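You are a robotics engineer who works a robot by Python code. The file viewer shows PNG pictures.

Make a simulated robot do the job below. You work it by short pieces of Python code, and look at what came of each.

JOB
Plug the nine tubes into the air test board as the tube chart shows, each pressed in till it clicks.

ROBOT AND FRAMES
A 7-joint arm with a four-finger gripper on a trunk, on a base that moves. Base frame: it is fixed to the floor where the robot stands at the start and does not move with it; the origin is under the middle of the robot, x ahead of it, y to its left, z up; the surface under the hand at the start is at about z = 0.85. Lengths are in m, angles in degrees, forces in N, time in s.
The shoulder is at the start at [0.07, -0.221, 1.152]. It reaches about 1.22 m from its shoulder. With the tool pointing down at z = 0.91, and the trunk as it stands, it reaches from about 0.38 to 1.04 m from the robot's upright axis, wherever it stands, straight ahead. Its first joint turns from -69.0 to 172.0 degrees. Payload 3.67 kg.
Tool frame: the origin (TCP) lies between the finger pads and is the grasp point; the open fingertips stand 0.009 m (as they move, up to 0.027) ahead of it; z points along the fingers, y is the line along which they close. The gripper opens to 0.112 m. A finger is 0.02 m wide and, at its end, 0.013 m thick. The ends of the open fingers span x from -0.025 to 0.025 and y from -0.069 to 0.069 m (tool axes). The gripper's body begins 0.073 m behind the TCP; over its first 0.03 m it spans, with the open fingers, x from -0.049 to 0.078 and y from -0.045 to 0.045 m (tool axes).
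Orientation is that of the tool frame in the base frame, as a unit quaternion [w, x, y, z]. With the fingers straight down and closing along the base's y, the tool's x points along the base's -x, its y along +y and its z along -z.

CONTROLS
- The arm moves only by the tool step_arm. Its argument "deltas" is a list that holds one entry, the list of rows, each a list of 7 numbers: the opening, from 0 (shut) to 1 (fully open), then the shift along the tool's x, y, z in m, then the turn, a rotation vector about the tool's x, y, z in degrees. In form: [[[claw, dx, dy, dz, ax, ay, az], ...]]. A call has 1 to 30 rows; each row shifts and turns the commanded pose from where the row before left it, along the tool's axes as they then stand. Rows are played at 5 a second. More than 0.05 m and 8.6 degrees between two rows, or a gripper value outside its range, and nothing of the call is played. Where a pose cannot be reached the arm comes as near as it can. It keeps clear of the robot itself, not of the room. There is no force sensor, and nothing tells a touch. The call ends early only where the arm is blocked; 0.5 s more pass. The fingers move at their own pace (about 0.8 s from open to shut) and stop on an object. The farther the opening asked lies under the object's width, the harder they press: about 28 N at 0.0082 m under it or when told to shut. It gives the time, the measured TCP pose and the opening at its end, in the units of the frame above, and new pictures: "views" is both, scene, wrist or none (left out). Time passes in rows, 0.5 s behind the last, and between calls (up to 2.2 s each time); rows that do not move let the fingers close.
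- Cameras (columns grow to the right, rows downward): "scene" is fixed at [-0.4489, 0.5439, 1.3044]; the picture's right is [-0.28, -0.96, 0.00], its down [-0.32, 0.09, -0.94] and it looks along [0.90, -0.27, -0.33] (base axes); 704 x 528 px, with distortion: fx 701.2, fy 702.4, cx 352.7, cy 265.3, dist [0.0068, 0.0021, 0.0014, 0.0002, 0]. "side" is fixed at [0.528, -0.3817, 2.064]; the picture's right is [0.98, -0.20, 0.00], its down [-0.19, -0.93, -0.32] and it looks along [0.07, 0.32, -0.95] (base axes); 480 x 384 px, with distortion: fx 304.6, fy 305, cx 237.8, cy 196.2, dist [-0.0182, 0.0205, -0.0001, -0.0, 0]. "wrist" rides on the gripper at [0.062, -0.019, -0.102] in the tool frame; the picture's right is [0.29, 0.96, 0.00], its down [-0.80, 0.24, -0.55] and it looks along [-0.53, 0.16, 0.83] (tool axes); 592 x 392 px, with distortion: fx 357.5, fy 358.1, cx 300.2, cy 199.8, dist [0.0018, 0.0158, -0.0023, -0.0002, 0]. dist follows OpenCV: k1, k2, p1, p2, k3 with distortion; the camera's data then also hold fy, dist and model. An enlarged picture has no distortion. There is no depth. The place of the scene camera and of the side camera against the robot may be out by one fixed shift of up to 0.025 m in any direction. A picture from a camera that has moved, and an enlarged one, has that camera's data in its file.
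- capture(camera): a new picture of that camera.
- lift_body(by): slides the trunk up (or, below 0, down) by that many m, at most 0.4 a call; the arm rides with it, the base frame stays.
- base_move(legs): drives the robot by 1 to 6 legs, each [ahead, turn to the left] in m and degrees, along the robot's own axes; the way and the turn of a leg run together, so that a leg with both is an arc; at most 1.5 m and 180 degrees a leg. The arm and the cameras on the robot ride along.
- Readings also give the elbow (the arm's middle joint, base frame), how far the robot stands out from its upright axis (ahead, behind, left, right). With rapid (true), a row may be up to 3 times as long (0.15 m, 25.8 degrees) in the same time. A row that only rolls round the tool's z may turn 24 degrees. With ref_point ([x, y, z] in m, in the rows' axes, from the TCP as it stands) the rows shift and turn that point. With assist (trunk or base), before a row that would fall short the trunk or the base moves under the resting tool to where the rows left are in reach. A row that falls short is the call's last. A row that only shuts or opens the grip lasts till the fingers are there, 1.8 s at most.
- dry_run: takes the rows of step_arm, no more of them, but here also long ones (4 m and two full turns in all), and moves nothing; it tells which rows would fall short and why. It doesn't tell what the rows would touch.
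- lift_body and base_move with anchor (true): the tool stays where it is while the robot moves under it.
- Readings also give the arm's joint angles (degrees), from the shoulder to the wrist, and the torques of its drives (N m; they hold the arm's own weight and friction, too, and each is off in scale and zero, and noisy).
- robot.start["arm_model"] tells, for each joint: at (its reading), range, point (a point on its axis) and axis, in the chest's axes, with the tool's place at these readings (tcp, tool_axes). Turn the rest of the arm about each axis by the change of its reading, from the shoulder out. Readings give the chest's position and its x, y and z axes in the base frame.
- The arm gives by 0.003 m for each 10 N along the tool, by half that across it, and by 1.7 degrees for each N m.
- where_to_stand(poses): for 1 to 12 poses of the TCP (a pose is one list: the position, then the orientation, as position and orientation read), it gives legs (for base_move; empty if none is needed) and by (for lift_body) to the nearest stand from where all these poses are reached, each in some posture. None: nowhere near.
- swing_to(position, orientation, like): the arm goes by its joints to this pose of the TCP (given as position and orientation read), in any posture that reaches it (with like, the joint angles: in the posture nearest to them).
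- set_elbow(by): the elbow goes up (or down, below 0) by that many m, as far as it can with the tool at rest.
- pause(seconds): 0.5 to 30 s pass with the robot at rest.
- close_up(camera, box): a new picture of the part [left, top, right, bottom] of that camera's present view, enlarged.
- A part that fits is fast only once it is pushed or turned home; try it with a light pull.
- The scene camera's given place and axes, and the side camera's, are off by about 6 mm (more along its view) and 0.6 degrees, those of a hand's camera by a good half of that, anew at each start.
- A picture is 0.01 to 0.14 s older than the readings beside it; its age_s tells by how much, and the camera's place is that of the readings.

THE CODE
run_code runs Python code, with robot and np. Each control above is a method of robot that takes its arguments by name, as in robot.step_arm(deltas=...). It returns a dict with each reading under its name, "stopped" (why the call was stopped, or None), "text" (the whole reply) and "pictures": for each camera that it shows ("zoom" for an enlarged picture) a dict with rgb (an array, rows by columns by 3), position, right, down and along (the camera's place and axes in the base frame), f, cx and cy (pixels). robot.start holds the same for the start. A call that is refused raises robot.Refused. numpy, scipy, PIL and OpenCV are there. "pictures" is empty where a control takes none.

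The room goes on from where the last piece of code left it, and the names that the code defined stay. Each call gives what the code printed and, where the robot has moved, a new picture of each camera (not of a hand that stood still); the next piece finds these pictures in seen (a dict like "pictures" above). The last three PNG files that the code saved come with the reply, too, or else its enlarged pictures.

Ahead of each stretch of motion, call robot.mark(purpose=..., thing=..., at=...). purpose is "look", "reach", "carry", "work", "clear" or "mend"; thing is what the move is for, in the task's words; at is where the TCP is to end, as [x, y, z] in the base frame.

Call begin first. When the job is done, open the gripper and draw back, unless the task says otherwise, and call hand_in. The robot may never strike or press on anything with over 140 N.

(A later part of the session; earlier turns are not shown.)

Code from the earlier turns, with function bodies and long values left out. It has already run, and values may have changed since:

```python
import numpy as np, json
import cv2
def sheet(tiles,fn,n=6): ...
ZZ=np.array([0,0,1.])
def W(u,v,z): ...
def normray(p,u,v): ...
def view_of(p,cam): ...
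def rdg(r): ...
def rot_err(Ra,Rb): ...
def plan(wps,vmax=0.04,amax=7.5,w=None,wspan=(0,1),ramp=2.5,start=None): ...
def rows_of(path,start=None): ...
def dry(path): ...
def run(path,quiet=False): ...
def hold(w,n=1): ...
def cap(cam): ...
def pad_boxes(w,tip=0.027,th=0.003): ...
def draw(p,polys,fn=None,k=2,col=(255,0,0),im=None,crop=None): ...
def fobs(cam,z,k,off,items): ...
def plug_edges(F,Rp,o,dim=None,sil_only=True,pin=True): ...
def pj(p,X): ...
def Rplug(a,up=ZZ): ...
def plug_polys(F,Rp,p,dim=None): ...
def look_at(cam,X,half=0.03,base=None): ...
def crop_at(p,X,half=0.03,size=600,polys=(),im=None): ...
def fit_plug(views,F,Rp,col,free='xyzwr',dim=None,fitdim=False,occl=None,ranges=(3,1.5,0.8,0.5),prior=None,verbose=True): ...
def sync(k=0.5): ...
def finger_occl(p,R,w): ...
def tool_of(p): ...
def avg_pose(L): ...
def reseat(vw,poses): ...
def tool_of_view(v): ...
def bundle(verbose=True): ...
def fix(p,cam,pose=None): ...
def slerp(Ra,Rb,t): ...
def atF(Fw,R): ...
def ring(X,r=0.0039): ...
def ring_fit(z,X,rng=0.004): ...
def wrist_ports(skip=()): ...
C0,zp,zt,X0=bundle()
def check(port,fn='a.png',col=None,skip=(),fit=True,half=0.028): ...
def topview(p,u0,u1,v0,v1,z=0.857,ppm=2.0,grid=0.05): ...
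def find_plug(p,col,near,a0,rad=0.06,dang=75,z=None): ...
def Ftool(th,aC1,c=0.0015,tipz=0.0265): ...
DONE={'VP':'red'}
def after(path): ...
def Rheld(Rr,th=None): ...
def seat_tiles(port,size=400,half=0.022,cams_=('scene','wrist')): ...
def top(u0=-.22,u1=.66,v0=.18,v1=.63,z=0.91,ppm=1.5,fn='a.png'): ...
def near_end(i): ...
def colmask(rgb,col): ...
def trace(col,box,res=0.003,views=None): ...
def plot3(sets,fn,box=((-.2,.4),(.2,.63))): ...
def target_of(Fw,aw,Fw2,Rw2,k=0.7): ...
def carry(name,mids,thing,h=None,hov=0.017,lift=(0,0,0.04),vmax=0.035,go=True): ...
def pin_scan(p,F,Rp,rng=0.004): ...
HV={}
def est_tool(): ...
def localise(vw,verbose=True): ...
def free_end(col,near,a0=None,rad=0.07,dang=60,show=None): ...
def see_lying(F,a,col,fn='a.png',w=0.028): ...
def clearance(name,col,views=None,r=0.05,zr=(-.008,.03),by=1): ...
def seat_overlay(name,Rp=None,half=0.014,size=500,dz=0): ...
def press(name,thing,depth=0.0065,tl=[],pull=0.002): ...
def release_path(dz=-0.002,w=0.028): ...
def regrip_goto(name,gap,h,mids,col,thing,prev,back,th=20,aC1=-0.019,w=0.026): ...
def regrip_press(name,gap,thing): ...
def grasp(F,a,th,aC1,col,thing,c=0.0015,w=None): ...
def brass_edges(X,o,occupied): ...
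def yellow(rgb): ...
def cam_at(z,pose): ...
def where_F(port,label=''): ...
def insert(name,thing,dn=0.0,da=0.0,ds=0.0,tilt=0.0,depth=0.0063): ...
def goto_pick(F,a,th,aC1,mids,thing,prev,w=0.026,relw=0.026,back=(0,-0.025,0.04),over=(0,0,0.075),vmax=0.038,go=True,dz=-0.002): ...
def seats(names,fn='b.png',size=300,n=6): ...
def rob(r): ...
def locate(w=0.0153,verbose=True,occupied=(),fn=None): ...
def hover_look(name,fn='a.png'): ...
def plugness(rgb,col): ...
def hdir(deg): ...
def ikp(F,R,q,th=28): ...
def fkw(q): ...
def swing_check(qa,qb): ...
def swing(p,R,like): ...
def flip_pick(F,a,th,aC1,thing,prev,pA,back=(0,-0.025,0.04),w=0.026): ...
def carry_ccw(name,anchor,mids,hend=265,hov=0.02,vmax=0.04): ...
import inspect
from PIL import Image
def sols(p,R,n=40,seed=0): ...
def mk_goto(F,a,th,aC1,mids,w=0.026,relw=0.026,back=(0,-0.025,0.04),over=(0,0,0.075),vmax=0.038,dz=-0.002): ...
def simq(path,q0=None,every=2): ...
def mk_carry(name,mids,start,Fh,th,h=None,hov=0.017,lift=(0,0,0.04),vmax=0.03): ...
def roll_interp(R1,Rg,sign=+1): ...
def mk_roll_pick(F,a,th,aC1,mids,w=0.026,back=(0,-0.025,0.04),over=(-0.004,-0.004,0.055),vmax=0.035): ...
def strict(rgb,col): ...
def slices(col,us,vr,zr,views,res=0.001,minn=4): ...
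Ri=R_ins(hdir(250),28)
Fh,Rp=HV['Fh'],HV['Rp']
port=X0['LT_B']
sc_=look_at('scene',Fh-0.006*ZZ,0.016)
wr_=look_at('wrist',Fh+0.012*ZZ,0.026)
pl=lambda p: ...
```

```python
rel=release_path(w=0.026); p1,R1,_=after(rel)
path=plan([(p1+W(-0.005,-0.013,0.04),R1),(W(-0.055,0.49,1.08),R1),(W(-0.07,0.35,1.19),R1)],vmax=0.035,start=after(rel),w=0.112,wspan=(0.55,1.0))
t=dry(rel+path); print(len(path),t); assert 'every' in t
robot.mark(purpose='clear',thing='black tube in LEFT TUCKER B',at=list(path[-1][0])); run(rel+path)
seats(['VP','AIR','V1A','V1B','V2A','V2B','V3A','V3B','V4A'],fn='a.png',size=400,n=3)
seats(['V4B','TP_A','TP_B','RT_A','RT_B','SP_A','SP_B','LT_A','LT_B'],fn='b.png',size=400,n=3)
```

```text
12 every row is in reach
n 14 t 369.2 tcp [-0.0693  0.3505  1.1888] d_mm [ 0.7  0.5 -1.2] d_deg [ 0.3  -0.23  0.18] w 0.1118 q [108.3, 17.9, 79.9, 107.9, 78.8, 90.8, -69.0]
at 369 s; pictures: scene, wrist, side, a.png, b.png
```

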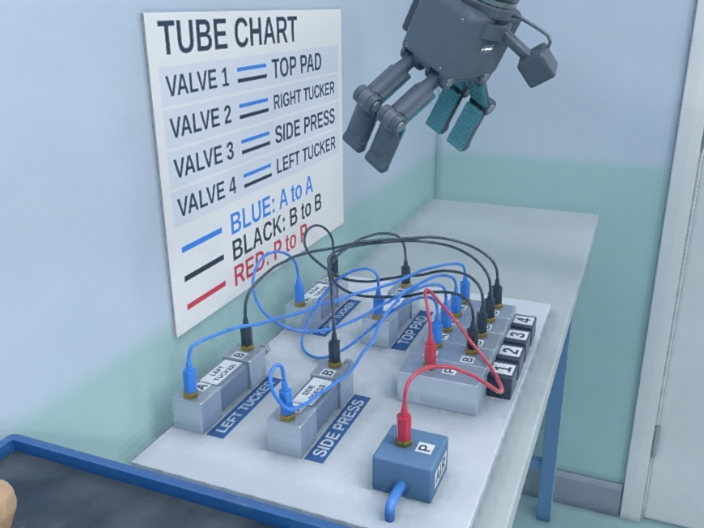

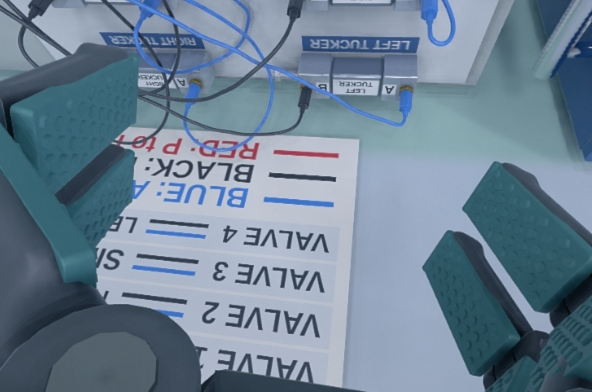

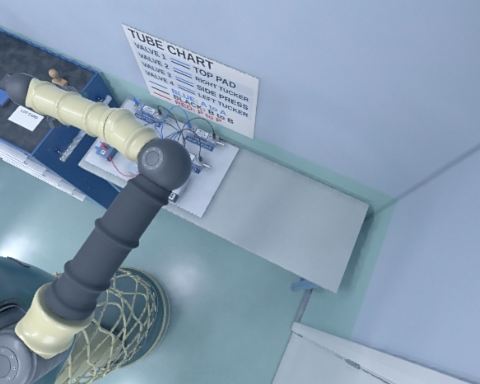

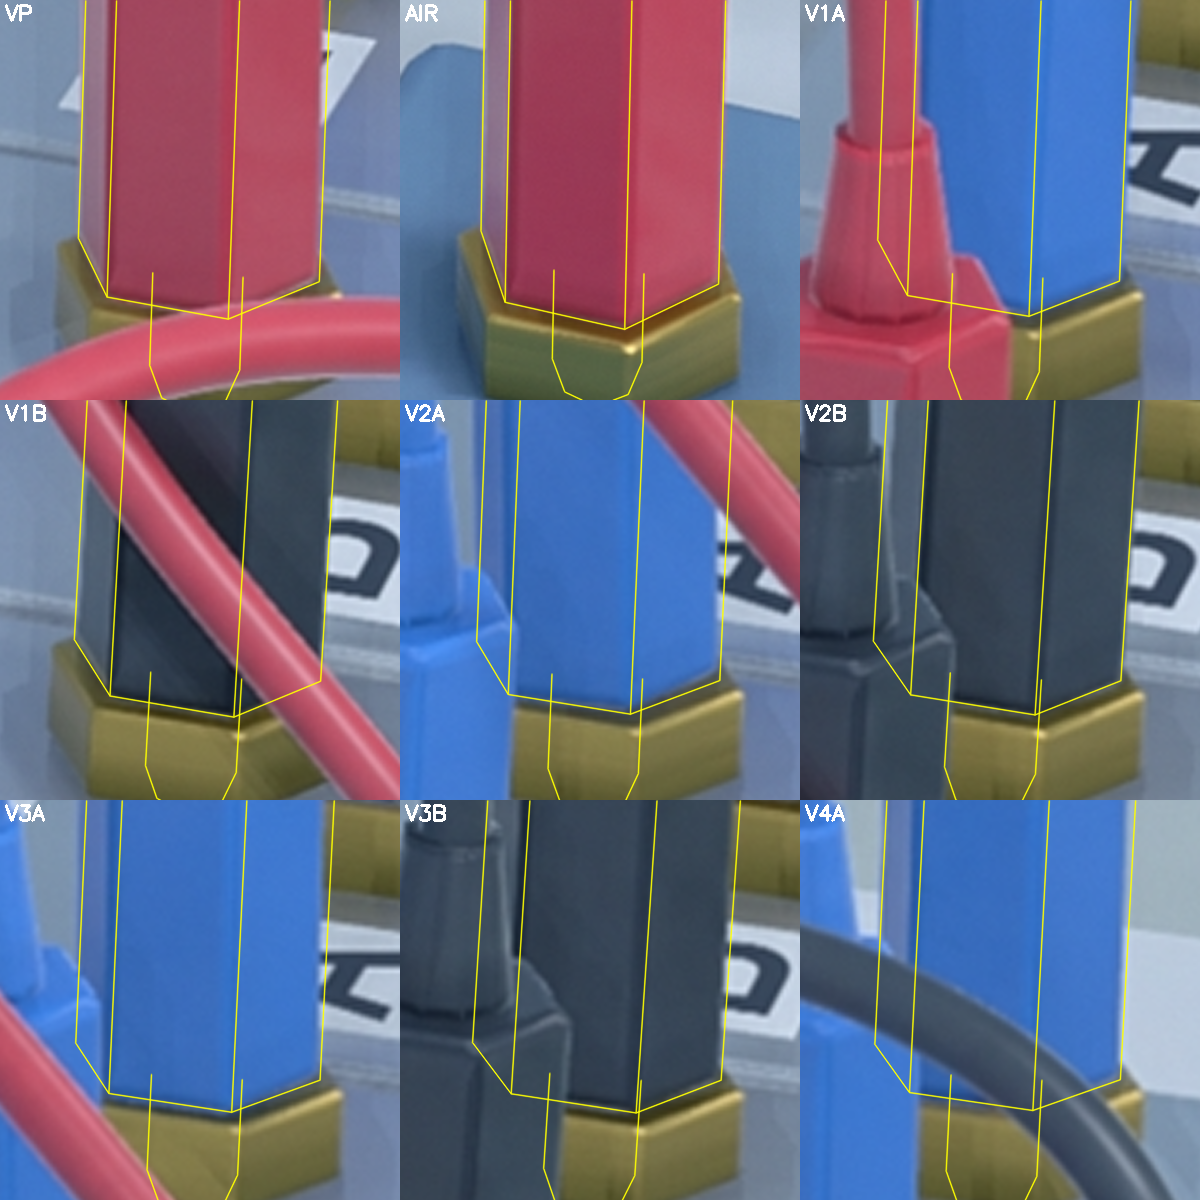

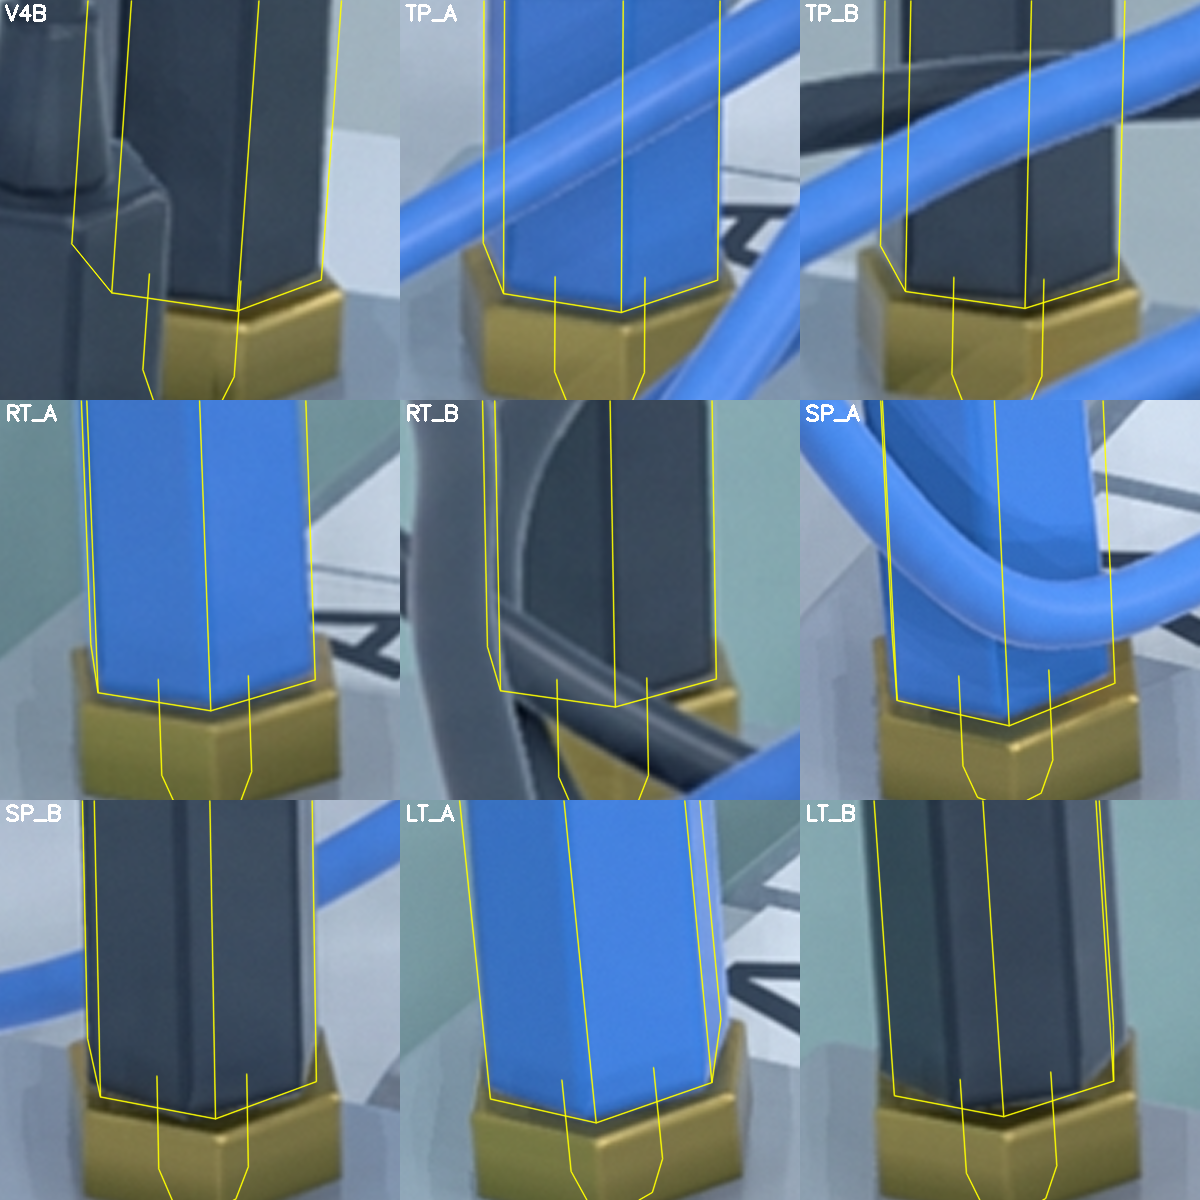

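```python
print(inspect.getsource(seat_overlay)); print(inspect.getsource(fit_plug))
t=[]
for k,h in [('LT_B',250),('SP_B',258),('SP_A',270),('RT_B',270),('V4A',270),('VP',270)]:
    c=X0[k]+0.012*ZZ; p=look_at('scene',c,0.022); Rp=Rplug(-ZZ,hdir(h))
    im=crop_at(p,c,0.022,440,polys=plug_polys(X0[k],Rp,p)); cv2.putText(im,k,(5,20),0,.7,(255,255,255),2); t.append(im)
sheet(t,'a.png',3)
t=[]
for k in ['LT_B','SP_A','LT_A']:
    c=X0[k]+0.003*ZZ; p=look_at('scene',c,0.014); im=crop_at(p,c,0.014,440); cv2.putText(im,k,(5,20),0,.7,(255,255,255),2); t.append(im)
for k in ['LT_B','SP_A','LT_A']:
    c=X0[k]+0.006*ZZ; p=look_at('wrist',c,0.02); im=crop_at(p,c,0.02,440); cv2.putText(im,k,(5,20),0,.7,(255,255,255),2); t.append(im)
sheet(t,'b.png',3)
```

```text
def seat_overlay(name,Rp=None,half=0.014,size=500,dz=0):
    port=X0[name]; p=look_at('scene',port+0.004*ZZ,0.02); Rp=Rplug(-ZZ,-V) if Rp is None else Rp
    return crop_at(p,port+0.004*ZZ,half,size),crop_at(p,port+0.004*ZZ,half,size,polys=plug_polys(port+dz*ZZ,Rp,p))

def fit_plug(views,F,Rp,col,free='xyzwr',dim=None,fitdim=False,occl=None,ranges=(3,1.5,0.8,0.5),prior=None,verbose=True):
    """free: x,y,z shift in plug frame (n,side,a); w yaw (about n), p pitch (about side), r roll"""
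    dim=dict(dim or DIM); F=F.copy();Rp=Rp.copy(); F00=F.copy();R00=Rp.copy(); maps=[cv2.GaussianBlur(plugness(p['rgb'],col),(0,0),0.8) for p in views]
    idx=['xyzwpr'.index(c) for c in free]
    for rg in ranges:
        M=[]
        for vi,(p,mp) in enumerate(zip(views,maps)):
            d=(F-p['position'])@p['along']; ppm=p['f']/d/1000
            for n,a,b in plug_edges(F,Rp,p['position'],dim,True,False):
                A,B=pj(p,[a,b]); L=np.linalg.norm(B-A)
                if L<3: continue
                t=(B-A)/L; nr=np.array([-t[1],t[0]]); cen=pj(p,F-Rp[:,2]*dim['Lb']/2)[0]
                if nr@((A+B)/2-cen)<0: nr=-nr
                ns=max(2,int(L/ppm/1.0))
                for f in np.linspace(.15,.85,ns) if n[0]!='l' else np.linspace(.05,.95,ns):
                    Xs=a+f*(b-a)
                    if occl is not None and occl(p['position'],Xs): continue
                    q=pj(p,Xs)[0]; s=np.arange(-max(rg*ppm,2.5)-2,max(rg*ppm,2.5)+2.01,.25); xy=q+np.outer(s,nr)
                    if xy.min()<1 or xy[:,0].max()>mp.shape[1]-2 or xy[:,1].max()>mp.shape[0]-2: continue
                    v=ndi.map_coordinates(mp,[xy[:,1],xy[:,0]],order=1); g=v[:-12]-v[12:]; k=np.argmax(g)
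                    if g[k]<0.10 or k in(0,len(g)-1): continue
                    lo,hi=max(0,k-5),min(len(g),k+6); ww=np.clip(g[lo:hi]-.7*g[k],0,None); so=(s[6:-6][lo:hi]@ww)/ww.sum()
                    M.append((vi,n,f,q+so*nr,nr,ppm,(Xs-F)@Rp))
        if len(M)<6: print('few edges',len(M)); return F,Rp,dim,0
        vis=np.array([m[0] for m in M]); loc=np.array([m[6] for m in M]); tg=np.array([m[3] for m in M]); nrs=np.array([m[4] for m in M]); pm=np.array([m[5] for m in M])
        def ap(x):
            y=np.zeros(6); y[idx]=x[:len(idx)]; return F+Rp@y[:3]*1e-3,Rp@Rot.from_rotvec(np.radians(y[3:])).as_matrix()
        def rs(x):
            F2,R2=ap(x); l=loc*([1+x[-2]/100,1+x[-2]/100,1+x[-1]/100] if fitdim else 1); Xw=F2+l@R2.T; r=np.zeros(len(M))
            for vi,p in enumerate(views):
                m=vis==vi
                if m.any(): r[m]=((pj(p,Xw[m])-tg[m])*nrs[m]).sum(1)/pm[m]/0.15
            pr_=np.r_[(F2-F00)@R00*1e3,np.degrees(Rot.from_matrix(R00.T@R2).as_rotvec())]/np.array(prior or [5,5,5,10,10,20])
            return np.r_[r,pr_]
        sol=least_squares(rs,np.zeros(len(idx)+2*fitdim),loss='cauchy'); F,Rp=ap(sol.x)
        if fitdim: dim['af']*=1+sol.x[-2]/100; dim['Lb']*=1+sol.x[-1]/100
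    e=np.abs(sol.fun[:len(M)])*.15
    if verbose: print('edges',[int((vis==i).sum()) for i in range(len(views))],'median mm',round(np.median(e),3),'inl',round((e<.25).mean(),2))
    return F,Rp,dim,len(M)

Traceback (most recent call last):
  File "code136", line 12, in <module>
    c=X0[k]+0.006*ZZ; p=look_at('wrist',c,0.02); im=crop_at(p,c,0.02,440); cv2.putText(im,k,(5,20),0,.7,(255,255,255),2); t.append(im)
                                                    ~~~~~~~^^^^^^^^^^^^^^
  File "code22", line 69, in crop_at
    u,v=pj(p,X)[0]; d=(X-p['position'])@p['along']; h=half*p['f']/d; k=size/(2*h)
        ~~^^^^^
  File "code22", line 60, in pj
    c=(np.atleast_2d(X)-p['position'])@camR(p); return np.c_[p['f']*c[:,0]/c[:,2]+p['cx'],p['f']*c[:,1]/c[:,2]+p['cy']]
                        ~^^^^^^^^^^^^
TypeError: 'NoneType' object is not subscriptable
at 369 s; pictures: a.png
```

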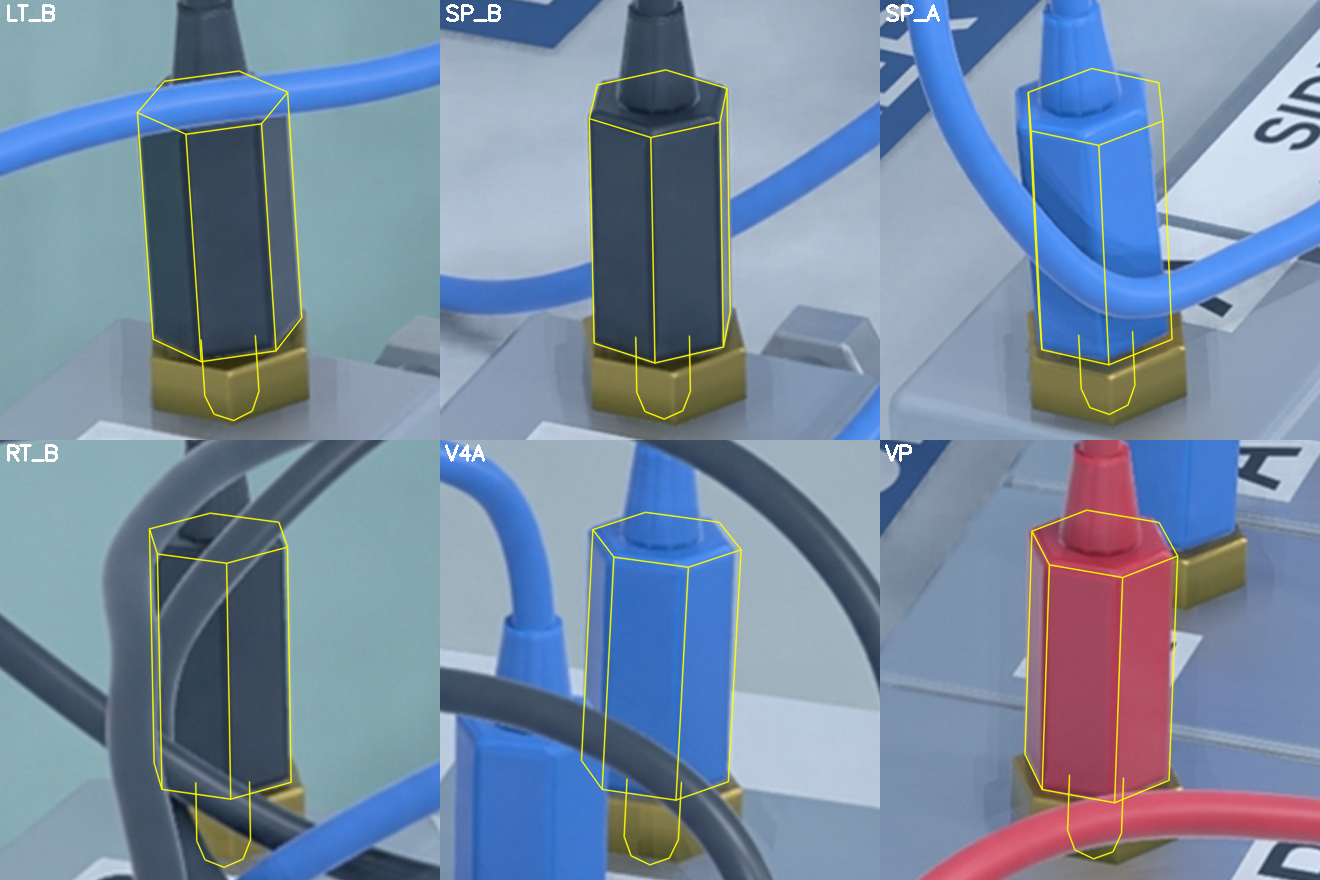

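```python
HD={'LT_B':250,'SP_B':258,'LT_A':265}
t=[]
for k,col in DONE.items():
    c=X0[k]+0.012*ZZ; p=look_at('scene',c,0.022); Rp=Rplug(-ZZ,hdir(HD.get(k,270)))
    Ff,Rf,_,n=fit_plug([p],X0[k],Rp,col,free='xzp',ranges=(1.6,1,.6),verbose=False)
    print(k.ljust(5),col.ljust(5),'dz mm',round((Ff-X0[k])[2]*1e3,2),'lean',round(np.degrees(np.arccos(-Rf[2,2])),1),n)
    if k in('SP_A','V1A','LT_A'):
        im=crop_at(p,c,0.022,440,polys=plug_polys(Ff,Rf,p)); t.append(im)
for k in ['SP_A','V1A','LT_A']:
    c=X0[k]+0.002*ZZ; p=look_at('scene',c,0.014); t.append(crop_at(p,c,0.013,440))
sheet(t,'a.png',3)
r=robot.close_up(camera='scene',box=[160,200,540,485]); Image.fromarray(r['pictures']['zoom']['rgb']).resize((1408,1056),Image.LANCZOS).save('b.png')
```

```text
VP    red   dz mm 0.17 lean 1.0 62
AIR   red   dz mm 0.14 lean 0.1 60
V1A   blue  dz mm 0.22 lean 0.6 32
TP_A  blue  dz mm 0.15 lean 0.5 55
V1B   black dz mm -0.96 lean 0.5 48
TP_B  black dz mm -1.01 lean 1.2 48
V2A   blue  dz mm 0.07 lean 2.2 47
RT_A  blue  dz mm 0.1 lean 1.5 68
V3A   blue  dz mm -0.28 lean 1.1 49
SP_A  blue  dz mm 0.26 lean 3.0 58
V2B   black dz mm -0.96 lean 1.4 41
RT_B  black dz mm -0.84 lean 0.6 40
V4A   blue  dz mm -0.1 lean 0.9 58
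LT_A  blue  dz mm 0.31 lean 1.8 70
V3B   black dz mm 0.31 lean 1.2 28
SP_B  black dz mm 0.13 lean 0.3 38
V4B   black dz mm 0.14 lean 1.3 37
LT_B  black dz mm -1.3 lean 0.6 58
at 369 s; pictures: a.png, b.png
```

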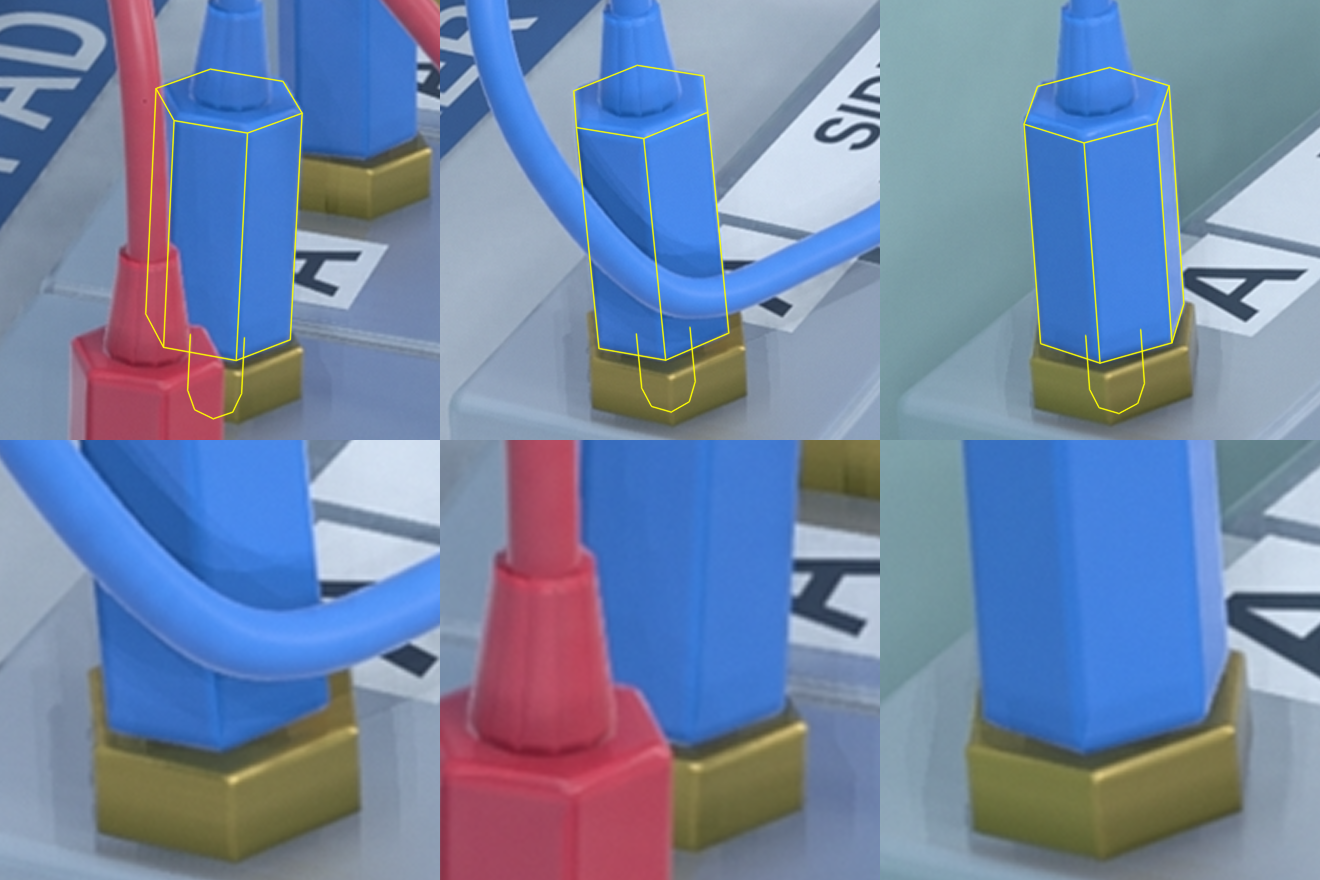

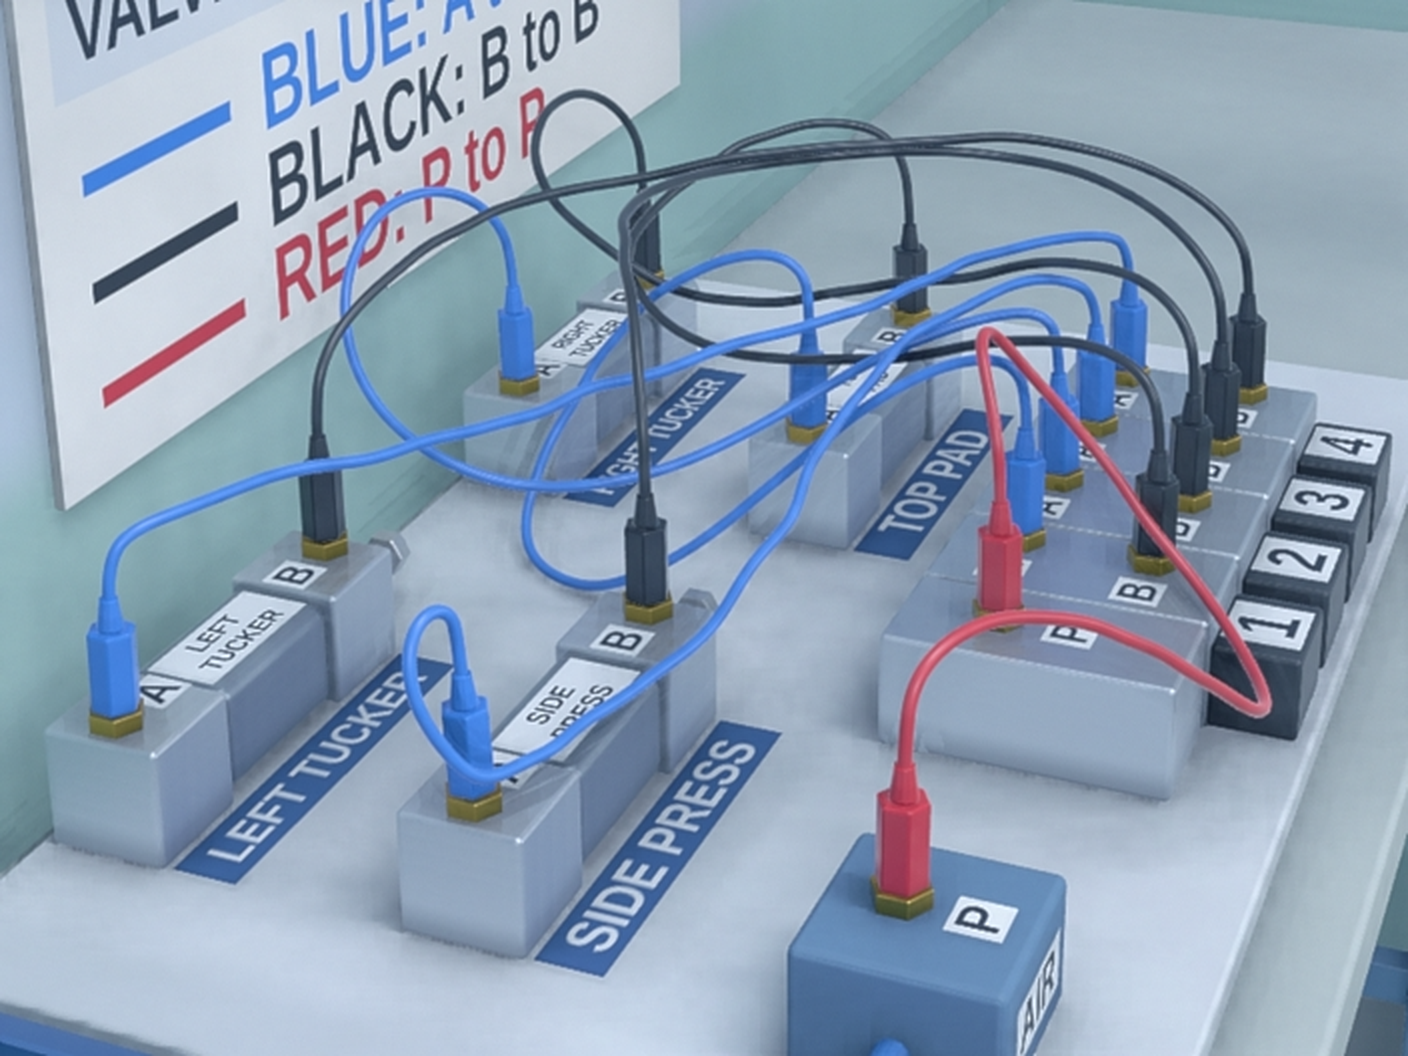

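Request:
hand_in()

```text
Handed in.
```

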